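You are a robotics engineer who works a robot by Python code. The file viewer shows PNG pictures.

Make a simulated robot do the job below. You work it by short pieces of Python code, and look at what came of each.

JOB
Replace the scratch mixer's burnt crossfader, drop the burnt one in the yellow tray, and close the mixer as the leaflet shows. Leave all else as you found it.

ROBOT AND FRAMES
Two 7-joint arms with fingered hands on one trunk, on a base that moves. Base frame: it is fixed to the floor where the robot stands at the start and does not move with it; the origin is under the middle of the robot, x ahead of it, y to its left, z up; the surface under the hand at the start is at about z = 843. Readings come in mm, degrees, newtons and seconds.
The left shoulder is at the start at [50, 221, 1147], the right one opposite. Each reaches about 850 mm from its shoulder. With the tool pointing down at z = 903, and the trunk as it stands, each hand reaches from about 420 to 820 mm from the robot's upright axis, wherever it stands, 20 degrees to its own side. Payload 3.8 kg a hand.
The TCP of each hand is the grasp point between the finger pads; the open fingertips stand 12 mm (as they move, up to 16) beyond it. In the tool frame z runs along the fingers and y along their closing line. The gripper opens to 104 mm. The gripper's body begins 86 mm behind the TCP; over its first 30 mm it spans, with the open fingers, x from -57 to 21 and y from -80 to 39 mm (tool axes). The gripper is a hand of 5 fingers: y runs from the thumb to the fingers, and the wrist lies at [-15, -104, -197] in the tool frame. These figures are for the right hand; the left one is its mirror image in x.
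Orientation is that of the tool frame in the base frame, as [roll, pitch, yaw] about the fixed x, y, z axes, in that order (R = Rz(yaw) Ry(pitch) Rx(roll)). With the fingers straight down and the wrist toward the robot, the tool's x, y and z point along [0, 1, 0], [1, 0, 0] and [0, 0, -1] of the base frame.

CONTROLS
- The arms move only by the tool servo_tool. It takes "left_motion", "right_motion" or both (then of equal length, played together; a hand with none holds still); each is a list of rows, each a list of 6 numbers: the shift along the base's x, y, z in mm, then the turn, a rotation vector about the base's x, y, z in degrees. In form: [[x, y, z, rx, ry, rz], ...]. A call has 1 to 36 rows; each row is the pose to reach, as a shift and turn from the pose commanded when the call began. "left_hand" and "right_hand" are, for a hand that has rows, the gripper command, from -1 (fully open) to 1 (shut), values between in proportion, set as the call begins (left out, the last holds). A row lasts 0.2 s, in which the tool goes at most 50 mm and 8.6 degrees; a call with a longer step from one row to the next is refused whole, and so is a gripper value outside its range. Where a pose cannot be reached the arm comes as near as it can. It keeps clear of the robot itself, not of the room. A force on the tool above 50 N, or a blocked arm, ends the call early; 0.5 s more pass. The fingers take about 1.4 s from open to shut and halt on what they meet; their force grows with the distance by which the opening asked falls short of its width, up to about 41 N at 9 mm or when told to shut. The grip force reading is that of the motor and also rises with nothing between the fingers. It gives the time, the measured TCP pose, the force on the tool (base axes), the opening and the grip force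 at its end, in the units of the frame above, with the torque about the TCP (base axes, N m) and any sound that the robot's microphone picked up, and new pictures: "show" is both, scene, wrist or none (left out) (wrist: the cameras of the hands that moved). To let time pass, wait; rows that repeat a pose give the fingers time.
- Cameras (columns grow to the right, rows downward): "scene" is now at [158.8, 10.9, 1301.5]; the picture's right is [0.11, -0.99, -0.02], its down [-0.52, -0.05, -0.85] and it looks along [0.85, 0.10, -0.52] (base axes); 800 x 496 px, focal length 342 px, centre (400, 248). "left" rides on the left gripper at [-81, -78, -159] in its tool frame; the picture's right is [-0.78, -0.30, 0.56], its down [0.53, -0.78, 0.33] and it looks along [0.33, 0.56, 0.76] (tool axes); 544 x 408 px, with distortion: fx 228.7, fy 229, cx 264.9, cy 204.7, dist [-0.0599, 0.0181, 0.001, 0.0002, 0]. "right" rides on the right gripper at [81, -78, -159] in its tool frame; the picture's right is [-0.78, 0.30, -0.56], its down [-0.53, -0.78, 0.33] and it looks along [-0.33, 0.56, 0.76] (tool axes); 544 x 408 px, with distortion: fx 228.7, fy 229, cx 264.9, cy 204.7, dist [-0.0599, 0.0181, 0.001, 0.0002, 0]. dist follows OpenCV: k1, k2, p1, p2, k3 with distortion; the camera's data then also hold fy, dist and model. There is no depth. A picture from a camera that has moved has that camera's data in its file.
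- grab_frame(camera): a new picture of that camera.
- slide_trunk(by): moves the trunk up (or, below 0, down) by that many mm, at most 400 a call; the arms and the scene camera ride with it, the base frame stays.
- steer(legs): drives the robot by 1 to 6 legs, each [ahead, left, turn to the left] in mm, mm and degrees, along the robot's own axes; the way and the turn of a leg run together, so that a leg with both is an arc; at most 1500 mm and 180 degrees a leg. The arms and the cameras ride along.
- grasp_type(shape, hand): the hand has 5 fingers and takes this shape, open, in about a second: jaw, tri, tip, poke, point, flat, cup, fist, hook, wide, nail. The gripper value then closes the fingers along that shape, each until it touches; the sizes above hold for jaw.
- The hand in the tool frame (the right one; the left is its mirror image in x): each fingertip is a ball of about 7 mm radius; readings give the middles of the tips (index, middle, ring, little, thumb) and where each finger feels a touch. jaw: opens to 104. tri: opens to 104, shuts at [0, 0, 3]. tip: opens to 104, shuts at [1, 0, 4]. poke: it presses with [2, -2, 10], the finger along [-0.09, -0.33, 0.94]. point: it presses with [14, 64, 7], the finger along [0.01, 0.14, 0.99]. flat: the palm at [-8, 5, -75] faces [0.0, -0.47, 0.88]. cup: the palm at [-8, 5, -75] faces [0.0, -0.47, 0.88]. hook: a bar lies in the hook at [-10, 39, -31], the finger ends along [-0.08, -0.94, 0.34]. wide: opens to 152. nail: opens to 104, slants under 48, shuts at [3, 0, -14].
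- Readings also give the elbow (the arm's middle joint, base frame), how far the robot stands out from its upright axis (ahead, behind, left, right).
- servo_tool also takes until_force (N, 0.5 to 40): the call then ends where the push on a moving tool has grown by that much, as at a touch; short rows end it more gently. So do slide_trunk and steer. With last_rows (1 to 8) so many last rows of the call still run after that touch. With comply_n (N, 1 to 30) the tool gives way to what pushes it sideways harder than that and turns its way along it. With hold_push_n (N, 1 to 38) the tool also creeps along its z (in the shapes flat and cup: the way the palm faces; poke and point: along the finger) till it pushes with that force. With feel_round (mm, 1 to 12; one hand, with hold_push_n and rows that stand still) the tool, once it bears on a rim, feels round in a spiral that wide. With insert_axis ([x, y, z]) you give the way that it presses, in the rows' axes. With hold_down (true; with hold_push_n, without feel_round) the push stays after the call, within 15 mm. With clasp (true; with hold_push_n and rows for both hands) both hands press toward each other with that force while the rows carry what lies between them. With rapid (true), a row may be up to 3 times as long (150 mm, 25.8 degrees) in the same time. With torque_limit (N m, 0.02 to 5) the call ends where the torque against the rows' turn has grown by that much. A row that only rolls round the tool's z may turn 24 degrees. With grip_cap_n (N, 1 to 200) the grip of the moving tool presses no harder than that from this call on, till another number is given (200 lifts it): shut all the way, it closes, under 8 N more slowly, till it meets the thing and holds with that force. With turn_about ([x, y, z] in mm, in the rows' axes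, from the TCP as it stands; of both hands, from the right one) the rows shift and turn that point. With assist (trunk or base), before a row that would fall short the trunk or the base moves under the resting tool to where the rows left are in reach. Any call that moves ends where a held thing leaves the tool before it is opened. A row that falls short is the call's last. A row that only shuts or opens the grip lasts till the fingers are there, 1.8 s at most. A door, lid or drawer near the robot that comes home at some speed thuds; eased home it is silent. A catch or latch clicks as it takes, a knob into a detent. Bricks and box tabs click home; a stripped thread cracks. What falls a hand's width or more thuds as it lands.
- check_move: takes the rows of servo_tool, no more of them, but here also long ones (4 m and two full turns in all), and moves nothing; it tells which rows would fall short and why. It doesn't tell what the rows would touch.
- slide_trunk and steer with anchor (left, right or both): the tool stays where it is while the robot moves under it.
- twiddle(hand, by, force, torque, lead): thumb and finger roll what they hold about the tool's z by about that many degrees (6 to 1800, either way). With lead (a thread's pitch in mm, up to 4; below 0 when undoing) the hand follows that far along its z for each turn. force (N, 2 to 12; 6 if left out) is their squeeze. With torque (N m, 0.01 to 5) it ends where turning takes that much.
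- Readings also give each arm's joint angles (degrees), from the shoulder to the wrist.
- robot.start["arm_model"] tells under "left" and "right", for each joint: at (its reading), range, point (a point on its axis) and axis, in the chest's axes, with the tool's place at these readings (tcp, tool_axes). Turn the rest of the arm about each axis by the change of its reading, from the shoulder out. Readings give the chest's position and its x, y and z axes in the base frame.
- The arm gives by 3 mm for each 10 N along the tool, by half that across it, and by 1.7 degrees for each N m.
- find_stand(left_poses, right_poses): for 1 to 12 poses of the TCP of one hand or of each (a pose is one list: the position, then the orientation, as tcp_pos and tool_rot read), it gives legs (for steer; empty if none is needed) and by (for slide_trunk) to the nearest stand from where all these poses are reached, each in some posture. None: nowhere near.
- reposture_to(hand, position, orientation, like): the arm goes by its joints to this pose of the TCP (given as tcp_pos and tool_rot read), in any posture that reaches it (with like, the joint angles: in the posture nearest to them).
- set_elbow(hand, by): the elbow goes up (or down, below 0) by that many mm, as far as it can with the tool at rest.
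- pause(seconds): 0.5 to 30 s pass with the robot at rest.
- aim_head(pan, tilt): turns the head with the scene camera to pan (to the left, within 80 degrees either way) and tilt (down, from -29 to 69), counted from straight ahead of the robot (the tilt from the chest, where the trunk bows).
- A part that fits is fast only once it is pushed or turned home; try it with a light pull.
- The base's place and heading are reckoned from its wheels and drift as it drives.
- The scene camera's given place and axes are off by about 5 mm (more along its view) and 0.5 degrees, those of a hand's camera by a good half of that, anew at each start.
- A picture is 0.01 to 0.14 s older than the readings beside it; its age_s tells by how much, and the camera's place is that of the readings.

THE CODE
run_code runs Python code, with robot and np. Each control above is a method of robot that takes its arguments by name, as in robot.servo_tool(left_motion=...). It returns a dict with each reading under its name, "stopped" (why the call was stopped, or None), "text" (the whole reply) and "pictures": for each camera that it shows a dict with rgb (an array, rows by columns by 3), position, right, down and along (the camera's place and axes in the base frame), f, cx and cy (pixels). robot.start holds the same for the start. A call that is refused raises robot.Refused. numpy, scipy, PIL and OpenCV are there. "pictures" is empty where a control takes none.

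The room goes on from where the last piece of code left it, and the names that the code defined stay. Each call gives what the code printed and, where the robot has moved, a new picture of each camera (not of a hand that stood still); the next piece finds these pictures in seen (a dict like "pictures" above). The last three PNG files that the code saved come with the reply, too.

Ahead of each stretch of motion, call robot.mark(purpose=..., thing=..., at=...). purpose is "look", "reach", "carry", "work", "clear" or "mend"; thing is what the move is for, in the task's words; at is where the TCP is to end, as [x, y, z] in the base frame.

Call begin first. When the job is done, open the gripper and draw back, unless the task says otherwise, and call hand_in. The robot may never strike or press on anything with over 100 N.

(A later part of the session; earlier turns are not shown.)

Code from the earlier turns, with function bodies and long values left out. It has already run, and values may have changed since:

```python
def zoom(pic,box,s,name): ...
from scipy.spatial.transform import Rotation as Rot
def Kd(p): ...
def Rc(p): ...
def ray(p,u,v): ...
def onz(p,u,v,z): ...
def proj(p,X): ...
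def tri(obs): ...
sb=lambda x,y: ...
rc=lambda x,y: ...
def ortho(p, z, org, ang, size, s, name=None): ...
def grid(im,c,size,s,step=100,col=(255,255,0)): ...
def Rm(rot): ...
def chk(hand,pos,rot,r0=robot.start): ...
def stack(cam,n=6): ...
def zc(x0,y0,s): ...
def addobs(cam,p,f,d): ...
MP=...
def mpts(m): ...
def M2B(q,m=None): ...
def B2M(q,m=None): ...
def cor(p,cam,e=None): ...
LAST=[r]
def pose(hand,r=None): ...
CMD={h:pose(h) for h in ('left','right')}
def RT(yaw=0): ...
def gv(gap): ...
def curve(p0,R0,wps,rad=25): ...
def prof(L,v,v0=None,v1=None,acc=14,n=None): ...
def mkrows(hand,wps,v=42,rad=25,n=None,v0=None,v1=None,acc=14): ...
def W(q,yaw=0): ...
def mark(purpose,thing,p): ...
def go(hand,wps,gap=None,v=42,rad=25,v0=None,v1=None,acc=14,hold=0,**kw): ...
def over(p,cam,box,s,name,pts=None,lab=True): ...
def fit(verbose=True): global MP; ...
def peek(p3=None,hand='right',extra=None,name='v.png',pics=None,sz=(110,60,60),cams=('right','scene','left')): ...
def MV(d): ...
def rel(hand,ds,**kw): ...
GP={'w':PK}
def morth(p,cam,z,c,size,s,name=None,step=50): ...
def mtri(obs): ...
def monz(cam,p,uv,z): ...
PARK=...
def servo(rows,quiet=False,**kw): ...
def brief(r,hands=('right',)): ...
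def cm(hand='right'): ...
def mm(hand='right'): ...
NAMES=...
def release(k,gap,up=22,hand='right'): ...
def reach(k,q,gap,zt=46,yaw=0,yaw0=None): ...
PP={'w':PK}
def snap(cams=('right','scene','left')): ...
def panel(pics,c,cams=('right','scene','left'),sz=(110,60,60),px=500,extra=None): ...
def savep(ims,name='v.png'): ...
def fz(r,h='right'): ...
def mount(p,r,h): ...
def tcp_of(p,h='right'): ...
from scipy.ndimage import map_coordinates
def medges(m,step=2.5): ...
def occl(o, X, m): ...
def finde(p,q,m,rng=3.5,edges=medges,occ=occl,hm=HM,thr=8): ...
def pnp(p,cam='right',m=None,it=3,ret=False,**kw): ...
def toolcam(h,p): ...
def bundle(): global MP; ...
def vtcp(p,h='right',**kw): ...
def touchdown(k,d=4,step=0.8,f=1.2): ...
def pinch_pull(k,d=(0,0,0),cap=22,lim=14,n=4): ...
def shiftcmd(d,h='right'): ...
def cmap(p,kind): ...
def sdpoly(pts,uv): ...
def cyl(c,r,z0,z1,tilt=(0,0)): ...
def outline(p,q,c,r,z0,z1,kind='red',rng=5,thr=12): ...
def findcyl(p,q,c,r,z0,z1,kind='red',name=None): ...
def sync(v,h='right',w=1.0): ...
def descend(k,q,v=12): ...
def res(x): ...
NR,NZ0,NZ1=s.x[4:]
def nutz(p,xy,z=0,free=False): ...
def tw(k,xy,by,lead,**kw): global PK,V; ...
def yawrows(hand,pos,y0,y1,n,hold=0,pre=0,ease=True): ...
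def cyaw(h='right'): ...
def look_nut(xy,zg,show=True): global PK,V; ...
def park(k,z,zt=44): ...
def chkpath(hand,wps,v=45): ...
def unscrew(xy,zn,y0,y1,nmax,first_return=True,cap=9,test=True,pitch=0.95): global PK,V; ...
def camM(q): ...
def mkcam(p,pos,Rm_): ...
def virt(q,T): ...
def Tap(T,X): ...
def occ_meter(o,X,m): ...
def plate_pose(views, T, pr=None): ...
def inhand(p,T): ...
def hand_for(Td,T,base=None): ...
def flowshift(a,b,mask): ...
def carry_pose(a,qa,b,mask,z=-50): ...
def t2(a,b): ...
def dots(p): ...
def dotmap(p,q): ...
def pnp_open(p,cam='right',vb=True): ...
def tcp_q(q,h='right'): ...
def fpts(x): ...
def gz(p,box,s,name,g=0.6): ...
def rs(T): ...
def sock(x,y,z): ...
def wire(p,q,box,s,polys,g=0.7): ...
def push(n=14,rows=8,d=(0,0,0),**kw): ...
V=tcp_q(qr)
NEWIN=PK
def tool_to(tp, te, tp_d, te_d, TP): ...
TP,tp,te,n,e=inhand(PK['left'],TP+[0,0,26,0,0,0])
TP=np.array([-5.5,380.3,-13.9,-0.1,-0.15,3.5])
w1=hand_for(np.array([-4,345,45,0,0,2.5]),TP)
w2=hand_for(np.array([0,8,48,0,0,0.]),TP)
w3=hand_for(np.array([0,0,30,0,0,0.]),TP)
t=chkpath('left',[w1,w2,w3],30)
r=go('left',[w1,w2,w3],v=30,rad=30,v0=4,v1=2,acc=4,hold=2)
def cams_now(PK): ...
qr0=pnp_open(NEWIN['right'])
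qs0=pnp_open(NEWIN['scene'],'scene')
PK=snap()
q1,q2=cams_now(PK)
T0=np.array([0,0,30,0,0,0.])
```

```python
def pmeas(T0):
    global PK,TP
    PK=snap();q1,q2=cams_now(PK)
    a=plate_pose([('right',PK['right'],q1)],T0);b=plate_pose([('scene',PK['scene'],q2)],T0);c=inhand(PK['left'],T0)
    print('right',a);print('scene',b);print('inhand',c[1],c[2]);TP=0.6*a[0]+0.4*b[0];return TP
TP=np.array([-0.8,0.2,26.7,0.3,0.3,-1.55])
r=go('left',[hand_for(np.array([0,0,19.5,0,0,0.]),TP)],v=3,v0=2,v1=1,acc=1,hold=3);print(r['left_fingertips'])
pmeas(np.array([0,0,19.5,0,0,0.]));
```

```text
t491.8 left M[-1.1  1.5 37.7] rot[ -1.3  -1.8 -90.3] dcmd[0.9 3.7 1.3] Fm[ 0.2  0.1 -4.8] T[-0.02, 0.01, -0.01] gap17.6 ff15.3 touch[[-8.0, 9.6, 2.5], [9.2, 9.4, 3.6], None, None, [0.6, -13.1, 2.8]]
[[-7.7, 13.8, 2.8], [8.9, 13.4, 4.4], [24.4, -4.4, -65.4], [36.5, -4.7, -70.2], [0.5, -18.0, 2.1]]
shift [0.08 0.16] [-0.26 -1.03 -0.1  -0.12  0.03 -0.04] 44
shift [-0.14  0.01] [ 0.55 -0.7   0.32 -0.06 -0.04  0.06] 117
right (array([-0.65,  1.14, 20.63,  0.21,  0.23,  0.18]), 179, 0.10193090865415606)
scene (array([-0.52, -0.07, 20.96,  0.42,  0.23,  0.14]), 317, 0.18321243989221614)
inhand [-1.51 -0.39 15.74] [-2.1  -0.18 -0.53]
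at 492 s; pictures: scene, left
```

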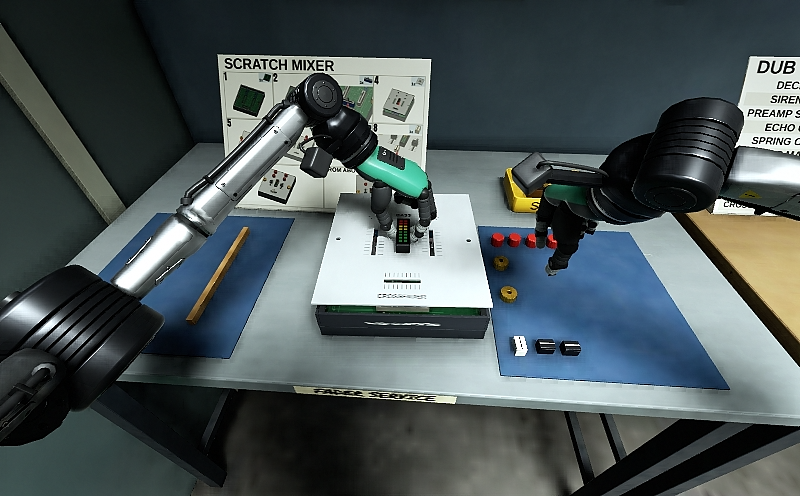

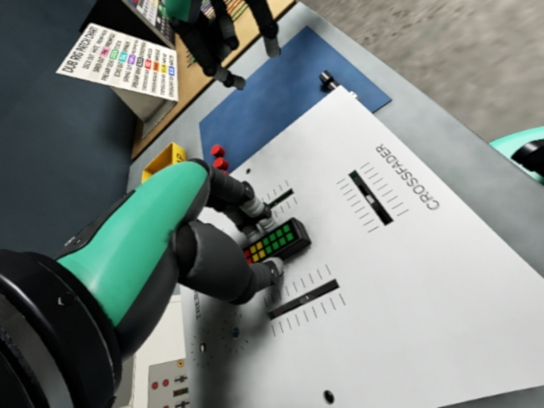

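```python
mark("carry","faceplate",M2B((0,0,16)))
r=rel('left',[(0.2,-0.9,-1.4*i,0,0,-0.1) for i in range(1,18)],until_force=3.5)
pmeas(np.array([0,0,max(0,cm('left')[2]-16),0,0,0.]));
savep([panel(PK,(0,0,5),cams=('right','scene'),sz=(330,200),px=900)],'ov13.png')
```

```text
t495.8 left M[-0.8 -0.2 16.8] rot[ -1.3  -1.8 -90.3] dcmd[0.9 3.  0. ] F[-0.1 -0.4 -4.3] T[-0.02, -0.05, 0.0] gap16.0 ff15.5 touch[[-8.3, 8.8, 4.0], [8.7, 9.2, 3.8], None, None, [0.5, -12.4, 3.1]]
   | stopped in row 17 (left hand): the force on the tool changed by as much as was asked; the commanded pose now lies on the row's line, as far along as the tool got
shift [0.11 0.03] [-0.07 -1.64 -0.58 -0.2   0.01 -0.09] 44
shift [-0.13  0.02] [ 0.56 -0.61  0.23 -0.05 -0.04  0.05] 118
right (array([-1.18,  0.31, -0.22, -0.04,  0.13, -0.02]), 181, 0.15694336510928977)
scene (array([-0.99, -1.17, -0.  ,  0.63, -0.33,  0.01]), 319, 0.19951307052028444)
inhand [-1.18 -0.53 16.2 ] [-2.16  0.02 -0.29]
at 496 s; pictures: scene, left, ov13.png
```

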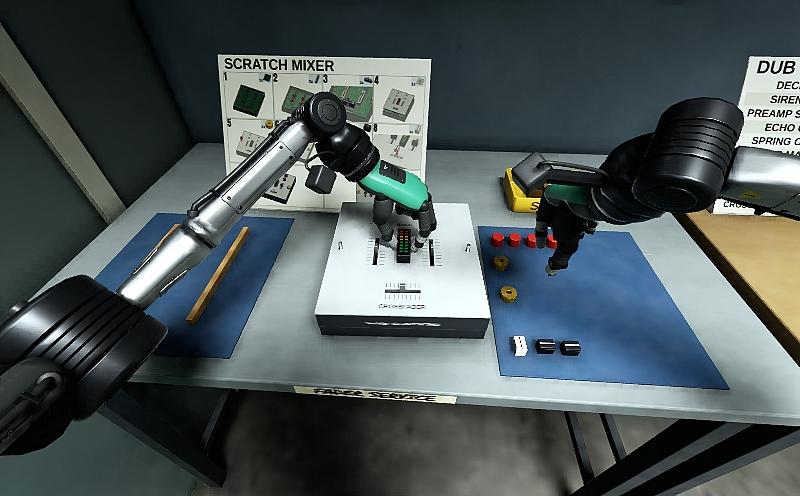

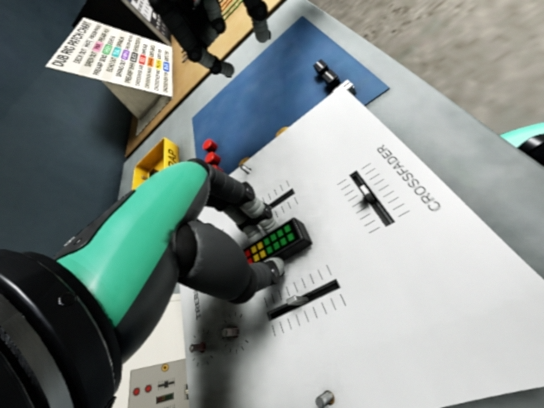

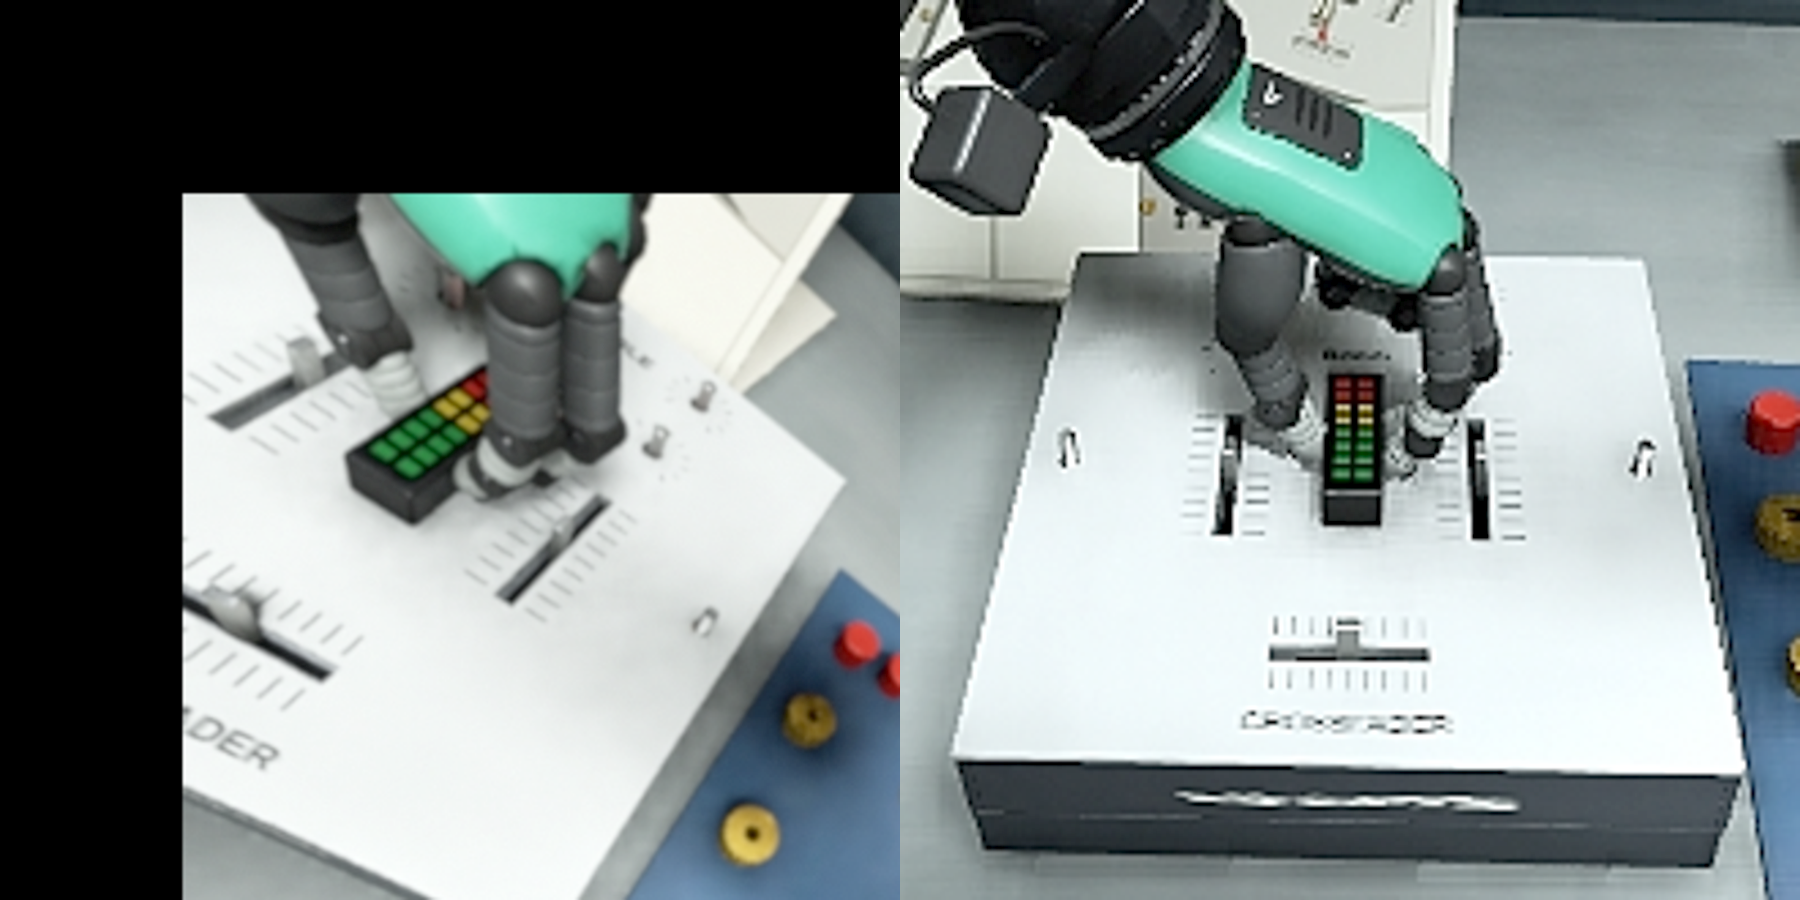

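```python
print(cm('left'),mm('left'),cm('right'),mm('right'))
```

```text
[-1.74 -3.15 16.77] [-0.85 -0.17 16.78] [ -73.1  -193.4    65.44] [ -71.03 -191.7    64.88]
at 496 s; pictures: none, as the robot has not moved
```

```python
P=snap()
zoom(P['scene'],(150,100,650,400),2.4,'c2_s.png');zoom(P['left'],(0,0,544,408),2,'c2_l.png');zoom(P['right'],(0,0,544,408),2,'c2_r.png')
print(LAST['text'])
```

```text
Traceback (most recent call last):
  File "code94", line 3, in <module>
    print(LAST['text'])
          ~~~~^^^^^^^^
TypeError: list indices must be integers or slices, not str
at 496 s; pictures: c2_s.png, c2_l.png, c2_r.png
```

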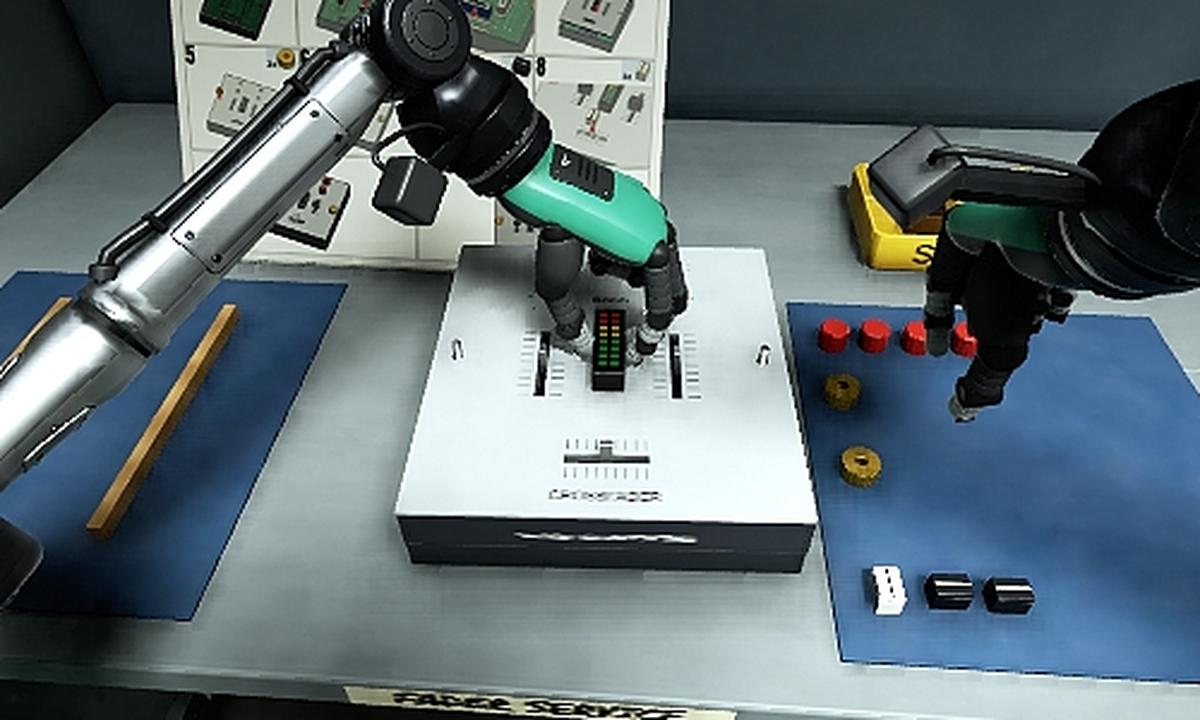

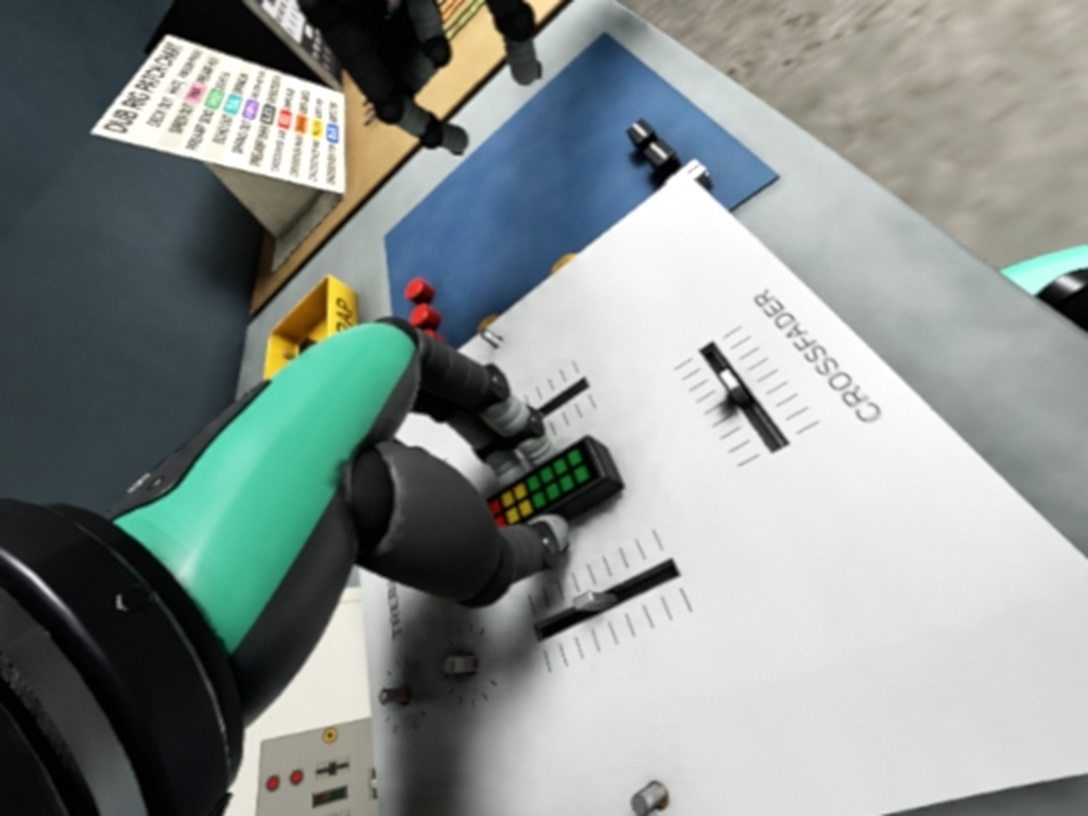

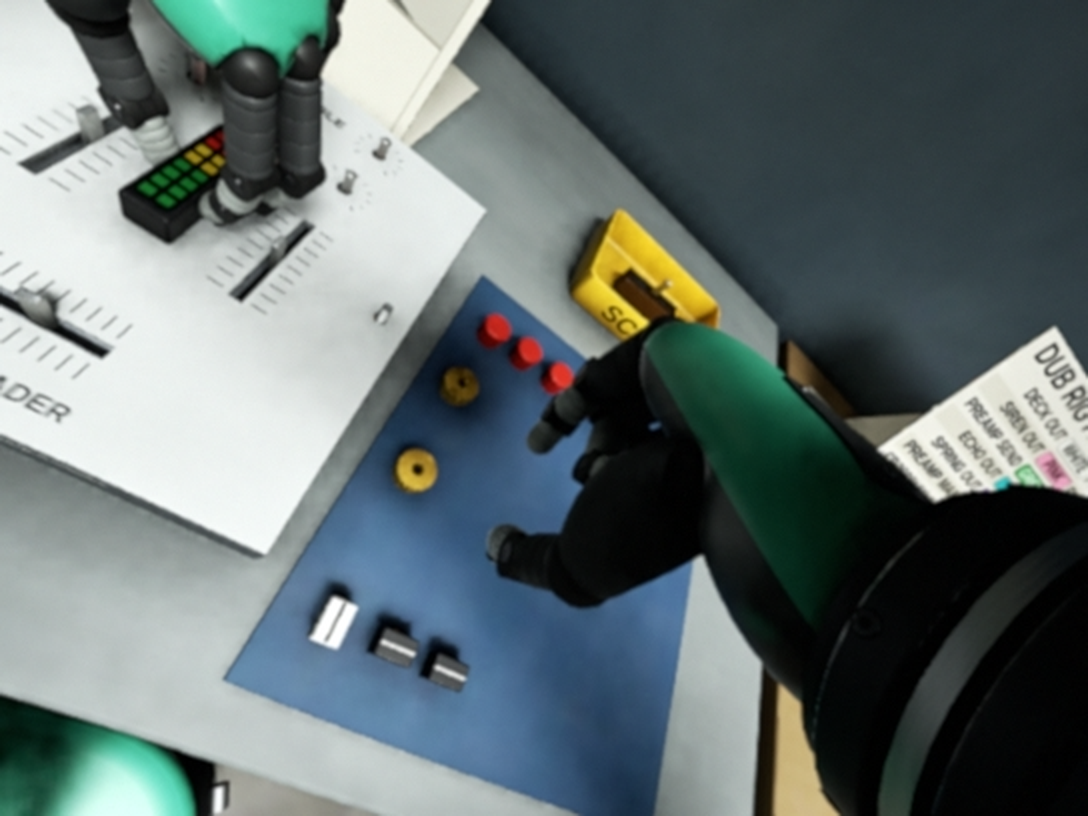

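```python
print(LAST[0]['text'])
c=cm('left')
mark("clear","faceplate",M2B((-20,385,95)))
r=rel('left',[(0,0.5,-0.8),(0,1,-0.8),(0,1.5,-0.5),(0,2,3),(0,2,9),(0,2,17)],left_hand=gv(34))
print(chkpath('left',[W((c[0],c[1]+3,85),-90),W((-20,385,95),-90)]))
P=snap();savep([panel(P,(0,0,10),sz=(160,100,160))],'c3.png')
```

```text
clock: 495.8
left_tcp_pos: [757.8, -62.5, 918.2]
left_tool_rot: [178.0, -0.3, -45.8]
left_wrist_force: [-0.3, -0.2, -4.3]
left_ft_torque: [-0.02, -0.05, 0.0]
left_finger_gap: 16.0
left_finger_force: 15.5
left_shape: tri
left_fingertips: [[-7.8, 13.4, 4.1], [7.8, 12.9, 3.6], [24.4, -4.4, -65.4], [36.5, -4.7, -70.2], [0.4, -17.8, 3.2]]
left_touch: [[-8.3, 8.8, 4.0], [8.7, 9.2, 3.8], -, -, [0.5, -12.4, 3.1]]
left_joint angles: [68.1, 14.9, -45.3, 70.3, 79.6, -84.9, -51.3]
left_elbow: [774.5, 315.4, 1023.4]
right_tcp_pos: [572.0, -146.7, 966.3]
right_tool_rot: [-179.4, 0.1, 44.5]
right_wrist_force: [0.0, 0.6, -0.8]
right_ft_torque: [0.03, -0.02, -0.03]
right_finger_gap: 34.5
right_finger_force: 0.1
right_shape: tip
right_fingertips: [[0.2, 25.0, 4.2], [-8.5, -2.6, -47.4], [-24.7, -7.8, -55.9], [-36.2, -7.5, -61.5], [0.5, -25.7, 3.3]]
right_joint angles: [96.5, 66.4, -85.4, 126.6, -121.2, 76.1, -115.3]
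right_elbow: [164.3, -143.9, 1150.3]
left joints allow a turn about the tool's z of: [40.0, -130.0]
trunk travel left (down, up): [-227.0, 229.0]
robot x, y, heading: [361.2, 330.0, -44.2]
stands out: [630.0, 327.0, 363.0, 543.0]
chest position: [367.9, 324.2, 1154.3]
chest axes: [[0.7102, -0.6902, -0.1387], [0.6969, 0.7171, 0.0001], [0.0994, -0.0967, 0.9903]]
head pan, tilt: [0.1, 35.0]
stopped in row 17 (left hand): the force on the tool changed by as much as was asked; the commanded pose now lies on the row's line, as far along as the tool got
t498.2 left M[-0.2  2.6 34.3] rot[ -1.3  -1.8 -90.3] dcmd[1.5 3.7 0.5] F[-0.3 -0.3 -1.1] T[0.01, -0.01, -0.01] gap34.3 ff0.1 touch
every row is in reach
at 498 s; pictures: scene, left, c3.png
```

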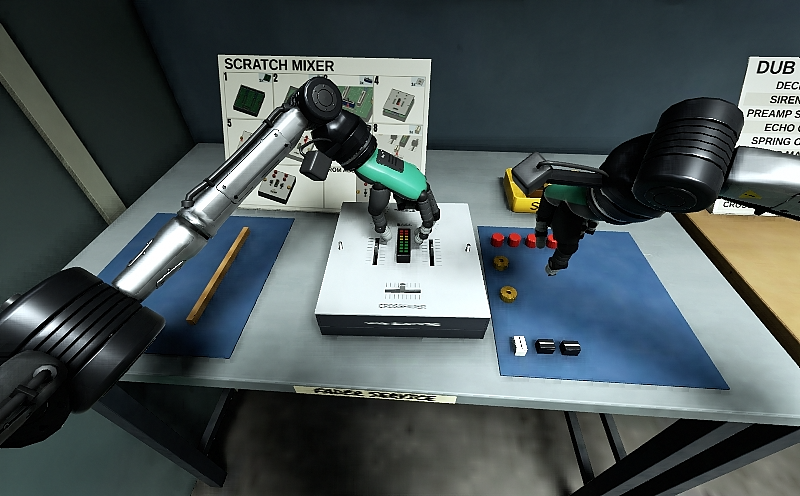

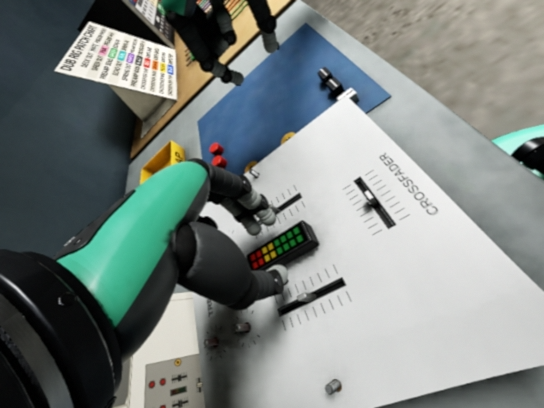

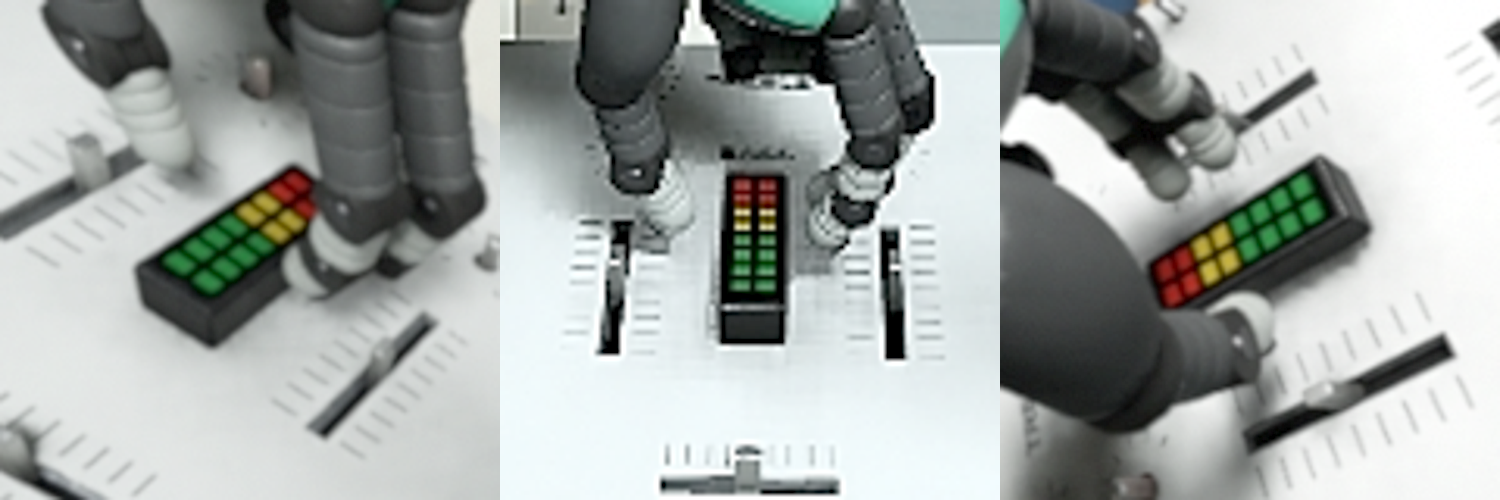

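```python
r=go('left',[W((c[0],c[1]+12,88),-90),W((-20,385,95),-90)],v=48,rad=35,v0=12,v1=4,acc=12)
P=snap();p=P['right'];q=pnp(p);print('vtcp',vtcp(p),cm())
MATZ=-59.5
for k in ('nR','nL'):
    print(k,findcyl(p,q,PARK[k],NR,MATZ,MATZ+NZ1-NZ0,'gold'))
    print(k,findcyl(PP[k]['right'],pnp(PP[k]['right']),PARK[k],NR,MATZ,MATZ+NZ1-NZ0,'gold'),vtcp(PP[k]['right']))
zoom(P['scene'],(300,180,620,380),4,'c4_s.png')
savep([panel(PP['nR'],(25,-172,-50)),panel(PP['nL'],(-45,-172,-50))],'c4_n.png')
```

```text
t501.0 left M[-18.4 388.5  93.3] rot[ -0.1  -0.2 -90.2] dcmd[ 1.6  3.5 -1.7] F[-0.3 -0.3 -0.4] T[-0.03, 0.02, 0.0] gap34.2 ff0.1 touch
vtcp (array([ -72.51, -192.85,   66.02]), array([-0.12,  0.51, -0.35])) [ -73.1  -193.4    65.44]
nR (array([  25.16, -173.28]), 48)
nR (array([  28.71, -174.41]), 27) (array([  26.65, -171.84,  -45.79]), array([-0.02, -0.07,  0.08]))
nL (array([ -46.23, -172.67]), 44)
nL (array([ -44.76, -172.83]), 27) (array([ -45.28, -171.75,  -45.67]), array([-0.04,  0.32,  0.03]))
at 501 s; pictures: scene, left, c4_s.png, c4_n.png
```

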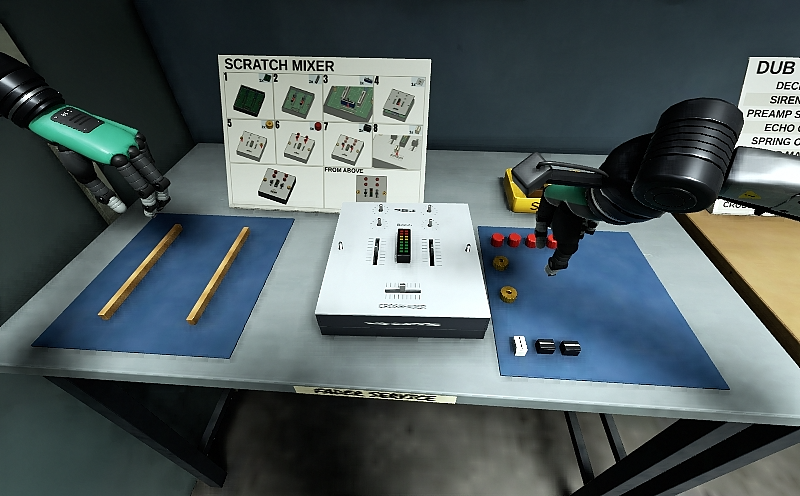

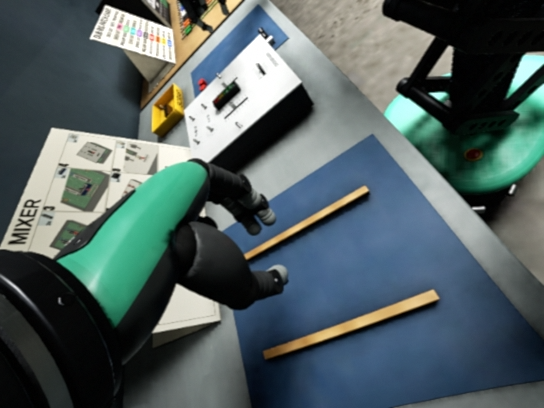

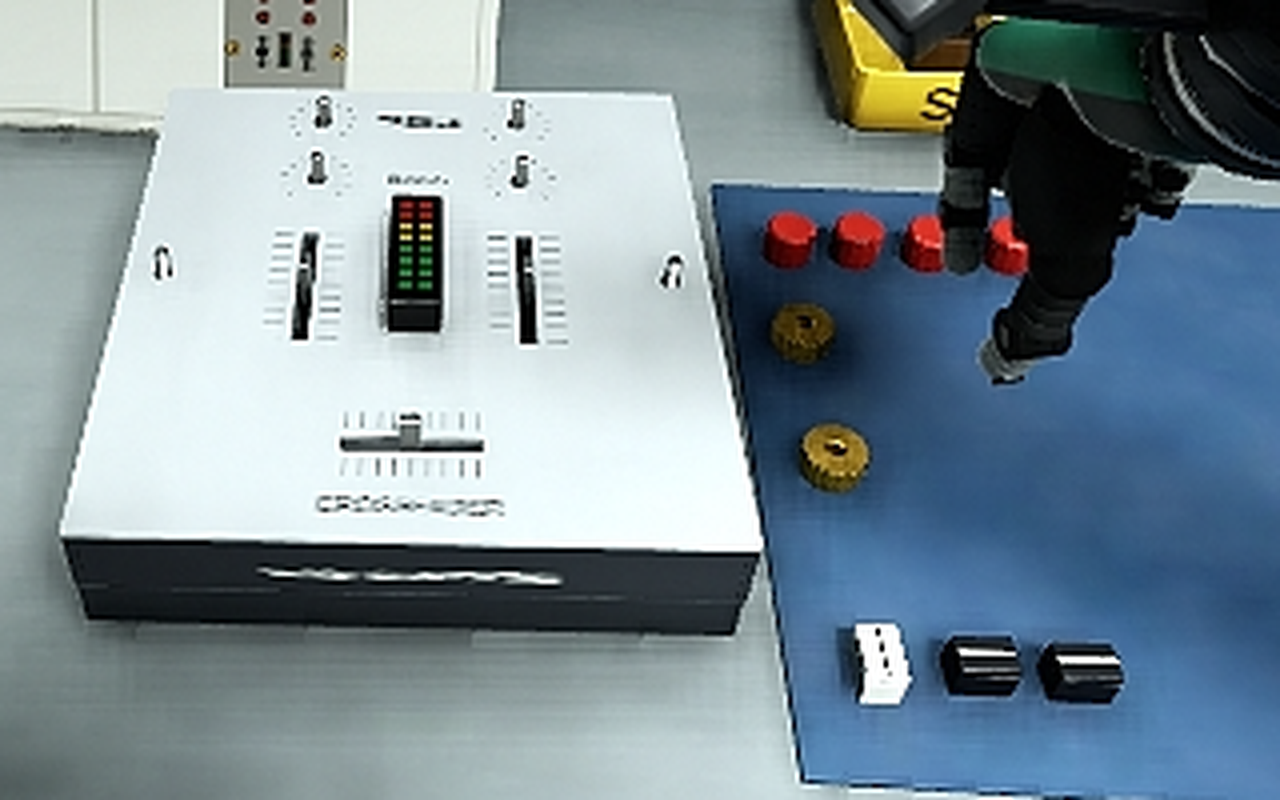

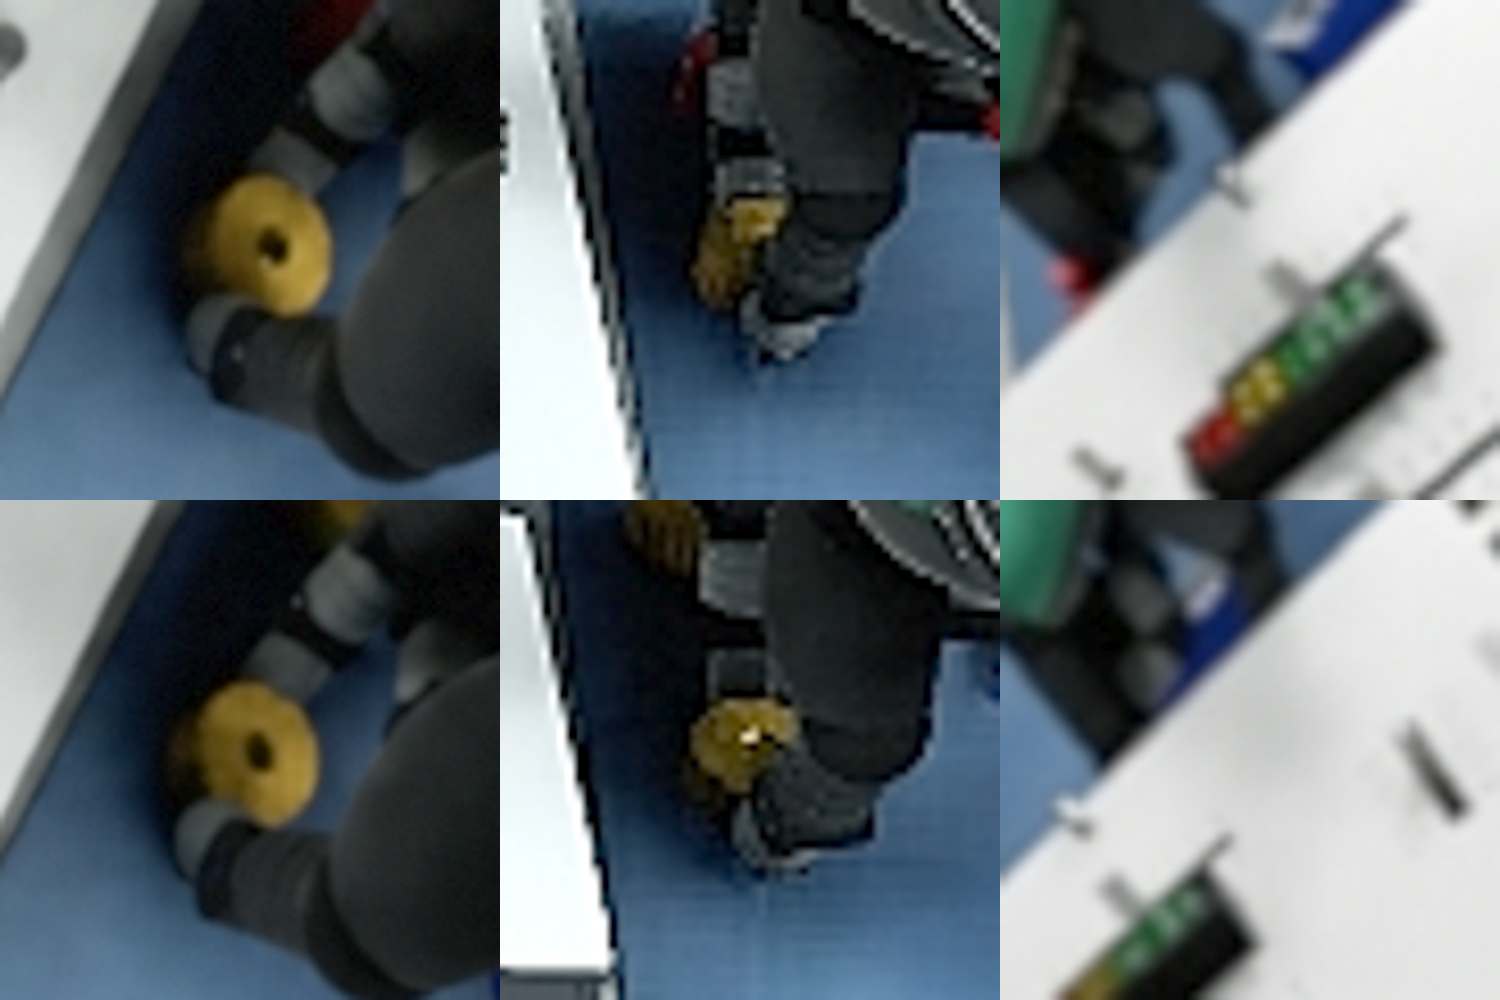

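```python
def hole(p,q,c,z,rad=7):
    # dark hole centre on the top face at height z (M)
    xs=np.arange(-rad,rad+.01,0.25);X,Y=np.meshgrid(xs,xs);c=np.array(c[:2],float)
    for it in range(3):
        pts=np.c_[X.ravel()+c[0],Y.ravel()+c[1],np.full(X.size,z)];uv=proj(q,M2B(pts))
        g=map_coordinates(p['rgb'][...,0].astype(float),[uv[:,1],uv[:,0]],order=1).reshape(X.shape)
        m=np.hypot(X,Y)<=rad;hi=np.percentile(g[m],70);lo=g[m].min();w=np.clip((hi+lo)/2+0.15*(hi-lo)-g,0,None)*m
        c=c+[(w*X).sum()/w.sum(),(w*Y).sum()/w.sum()]
    return c,np.sqrt((w>0).sum()*0.0625/np.pi)
for k in ('nR','nL'):
    c_,n=findcyl(p,q,PARK[k],NR,MATZ+NZ0,MATZ+NZ1,'gold');print(k,c_,n,hole(p,q,c_,MATZ+NZ1))
    pp=PP[k]['right'];print('  at set-down',hole(pp,pnp(pp),c_,MATZ+NZ1))
print([k for k in GP])
savep([wire(p,q,(190,170,260,260),10,[cyl(findcyl(p,q,PARK[k],NR,MATZ+NZ0,MATZ+NZ1,'gold')[0],NR,MATZ+NZ0,MATZ+NZ1)[s] for k in ('nR','nL') for s in (slice(0,40),slice(40,80))])],'c5.png')
print(robot.start.keys())
```

```text
nR [  23.74 -172.76] 49 (array([  24.95, -173.06]), np.float64(3.683471039465911))
  at set-down (array([  26.24, -172.18]), np.float64(4.701344778027556))
nL [ -47.16 -172.1 ] 44 (array([ -47.64, -171.88]), np.float64(3.5177118735614012))
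  at set-down (array([ -46.5 , -170.92]), np.float64(4.011800545910516))
['w', 'bR', 'bL', 'kFR', 'kBR', 'kFL', 'kBL', 'nR', 'plate', 'old', 'new']
dict_keys(['stopped', 'text', 'clock', 'left_tcp_pos', 'left_tool_rot', 'left_wrist_force', 'left_ft_torque', 'left_finger_gap', 'left_finger_force', 'left_shape', 'left_fingertips', 'left_joint angles', 'left_elbow', 'right_tcp_pos', 'right_tool_rot', 'right_wrist_force', 'right_ft_torque', 'right_finger_gap', 'right_finger_force', 'right_shape', 'right_fingertips', 'right_joint angles', 'right_elbow', 'trunk travel left (down, up)', 'robot x, y, heading', 'stands out', 'chest position', 'chest axes', 'head pan, tilt', 'pictures', 'arm_model'])
at 501 s; pictures: c5.png
```

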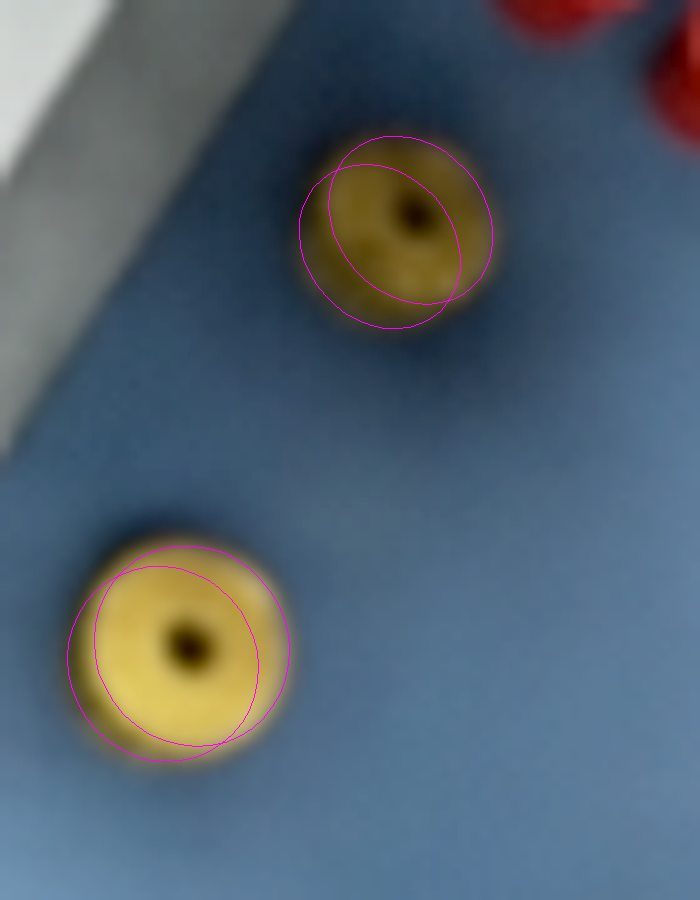

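```python
k='nR';tg=np.array([25.3,-172.8,-45.0])
mark("reach",NAMES[k],M2B(tg))
r=go('right',[W((tg[0]-4,tg[1]-2,35)),W((tg[0],tg[1],-28))],gap=37,v=42,rad=35,v0=12,v1=3,acc=11)
P=snap();p=P['right'];q=pnp(p);V=vtcp(p);print(V,cm())
c_,n=findcyl(p,q,tg,NR,MATZ+NZ0,MATZ+NZ1,'gold');print(c_,n,hole(p,q,c_,MATZ+NZ1))
savep([panel(P,(25,-172,-45),extra={'':V[0]})],'c6.png')
```

```text
t502.8 right M[  28.3 -170.1  -28.5] rot[-0.1  0.6 -0. ] dcmd[ 3.   2.7 -0.5] F[ 0.8 -0.9 -0.1] T[0.03, -0.01, 0.01] gap36.1 ff0.1 touch
(array([  27.65, -172.59,  -29.1 ]), array([-0.13,  0.45, -0.31])) [  25.3 -172.8  -28. ]
[  25.07 -172.45] 31 (array([  23.86, -172.06]), np.float64(4.39289618018595))
at 503 s; pictures: scene, right, c6.png
```

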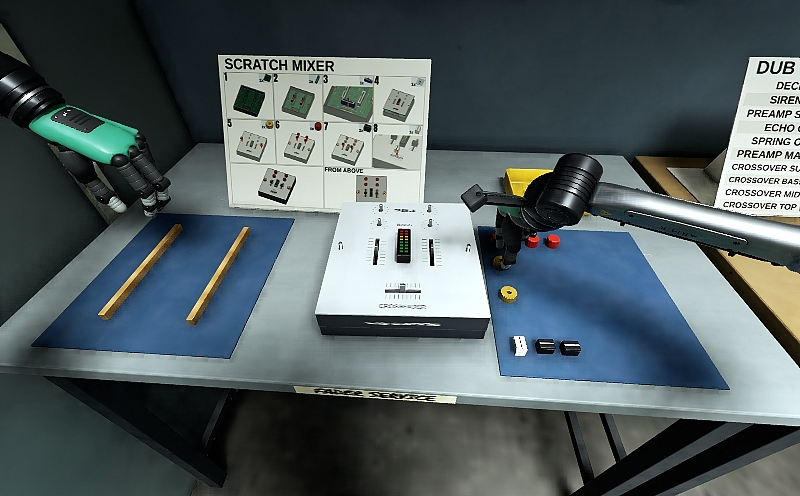

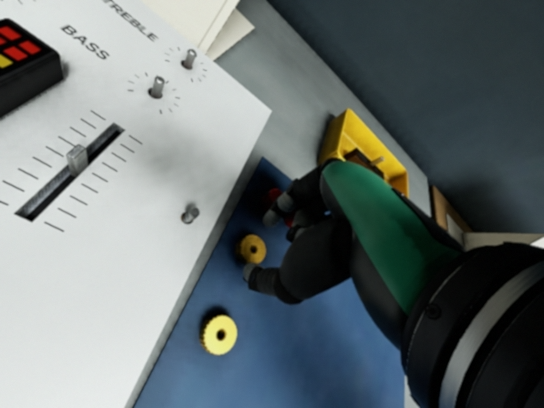

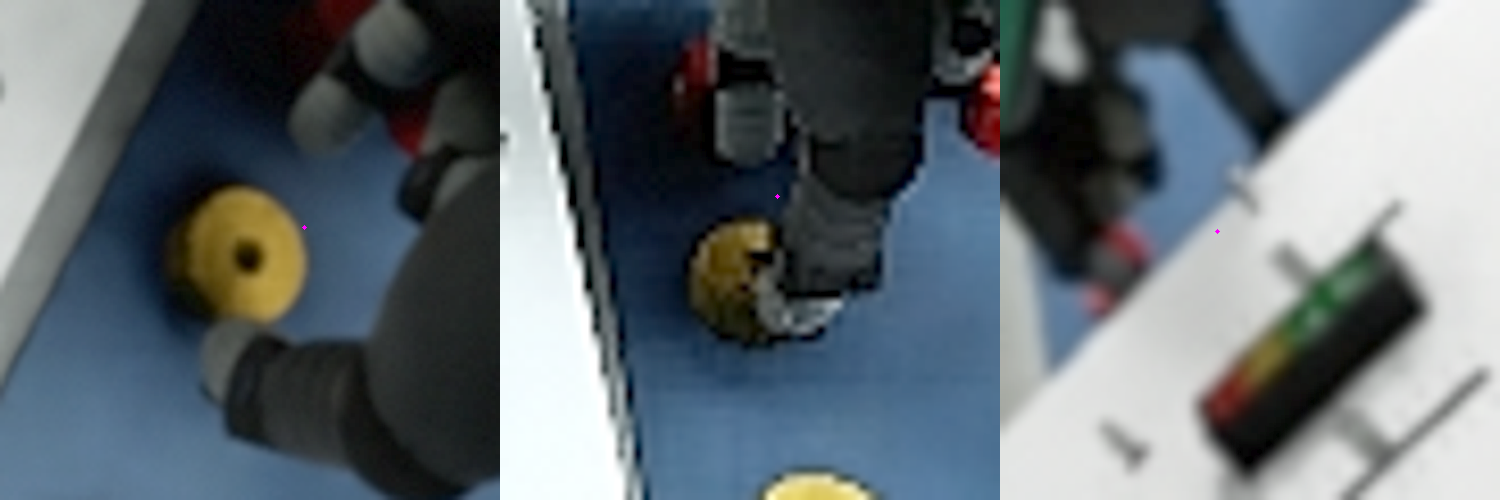

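```python
sync(V[0]);tg=np.array([24.9,-172.9,-45.0]);r=descend(k,tg)
r=rel('right',[(0,0,0)]*3,right_hand=1,grip_cap_n=12)
P=snap();p=P['right'];q=pnp(p);V=vtcp(p);print(V,cm(),r['right_fingertips'])
c_,n=findcyl(p,q,tg,NR,MATZ+NZ0,MATZ+NZ1,'gold');print(c_,n,hole(p,q,c_,MATZ+NZ1))
G1=P
savep([panel(P,(25,-172,-50),extra={'':V[0]})],'c7.png')
for y in (36,30):print(y,chkpath('right',[W((25,-172,25),y*.5),W((0,-104,36),y)]))
```

```text
t503.9 right M[  24.  -170.7  -44.1] rot[-0.1  0.5 -0. ] dcmd[-0.9  2.2  0.9] F[-0.3  0.6 -0.1] T[-0.01, 0.03, -0.02] gap36.1 ff0.1 touch
t505.8 right M[  24.  -170.7  -44.2] rot[-0.1  0.5 -0. ] dcmd[-0.9  2.2  0.8] Fm[-0.2 -0.   0. ] T[0.0, 0.01, 0.0] gap19.6 ff12.9 touch[[-0.1, 10.6, 3.6], None, None, None, [0.1, -14.7, 3.1]]
(array([  24.12, -172.34,  -43.07]), array([-0.21,  0.74, -0.41])) [  24.9 -172.9  -45. ] [[-0.1, 15.2, 4.2], [-7.5, -2.7, -54.7], [-25.6, -6.0, -63.1], [-36.0, -7.6, -68.8], [0.6, -19.3, 3.1]]
[  22.53 -173.01] 24 (array([  21.41, -172.29]), np.float64(4.041444795466809))
36 every row is in reach
30 every row is in reach
at 506 s; pictures: scene, right, c7.png
```

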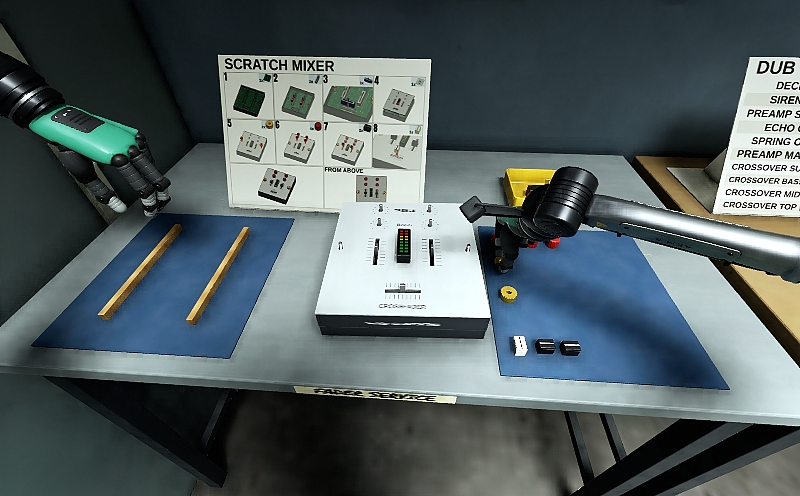

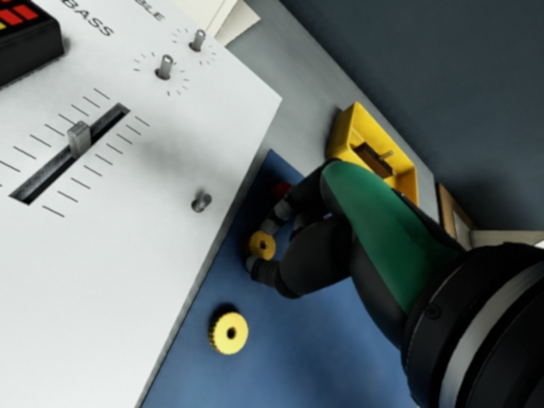

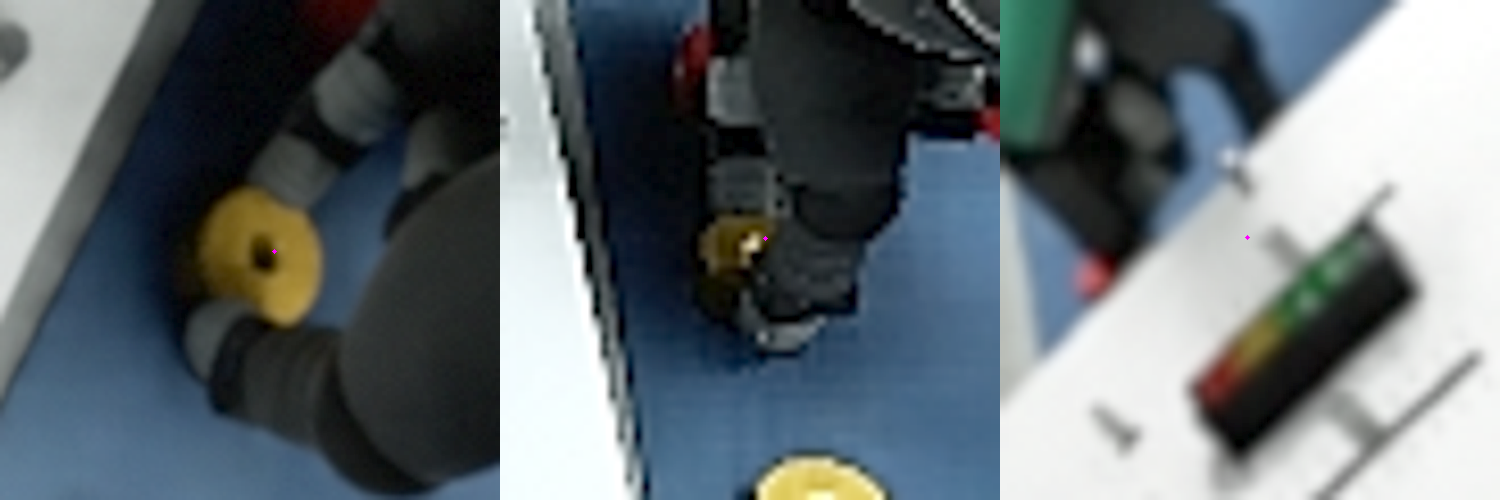

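```python
mark("carry",NAMES[k],M2B((0,-104,20)))
c=cm();sync((V[0]+c)/2)
r=go('right',[W((24,-172,38),10),W((2,-104,37),36)],v=36,rad=30,v0=6,v1=3,acc=10,hold=1)
P=snap();p=P['right'];q=pnp(p);V=vtcp(p);print(V,cm(),r['right_fingertips'])
zt=V[0][2]-3.3
c_,n=findcyl(p,q,V[0],NR,zt-10.5,zt,'gold');print(c_,n,hole(p,q,c_,zt))
savep([panel(P,(0,-104,22),extra={'':V[0]})],'c8.png')
```

```text
t508.2 right M[   1.  -102.3   37.8] rot[-0.1  0.6 36. ] dcmd[-1.   1.7  0.8] F[ 0.4  0.1 -0.3] T[-0.01, 0.0, 0.01] gap19.6 ff11.2 touch[[-0.4, 10.4, 3.9], None, None, None, [-0.3, -14.2, 2.9]]
(array([   0.65, -104.12,   38.94]), array([-0.26,  0.32, 35.58])) [   2. -104.   37.] [[-0.1, 15.2, 4.2], [-8.2, -3.2, -58.5], [-25.6, -4.9, -64.5], [-35.8, -5.8, -70.1], [0.6, -19.3, 3.1]]
[  -1.51 -105.25] 33 (array([   1.  , -111.37]), np.float64(4.978793266099999))
at 508 s; pictures: scene, right, c8.png
```

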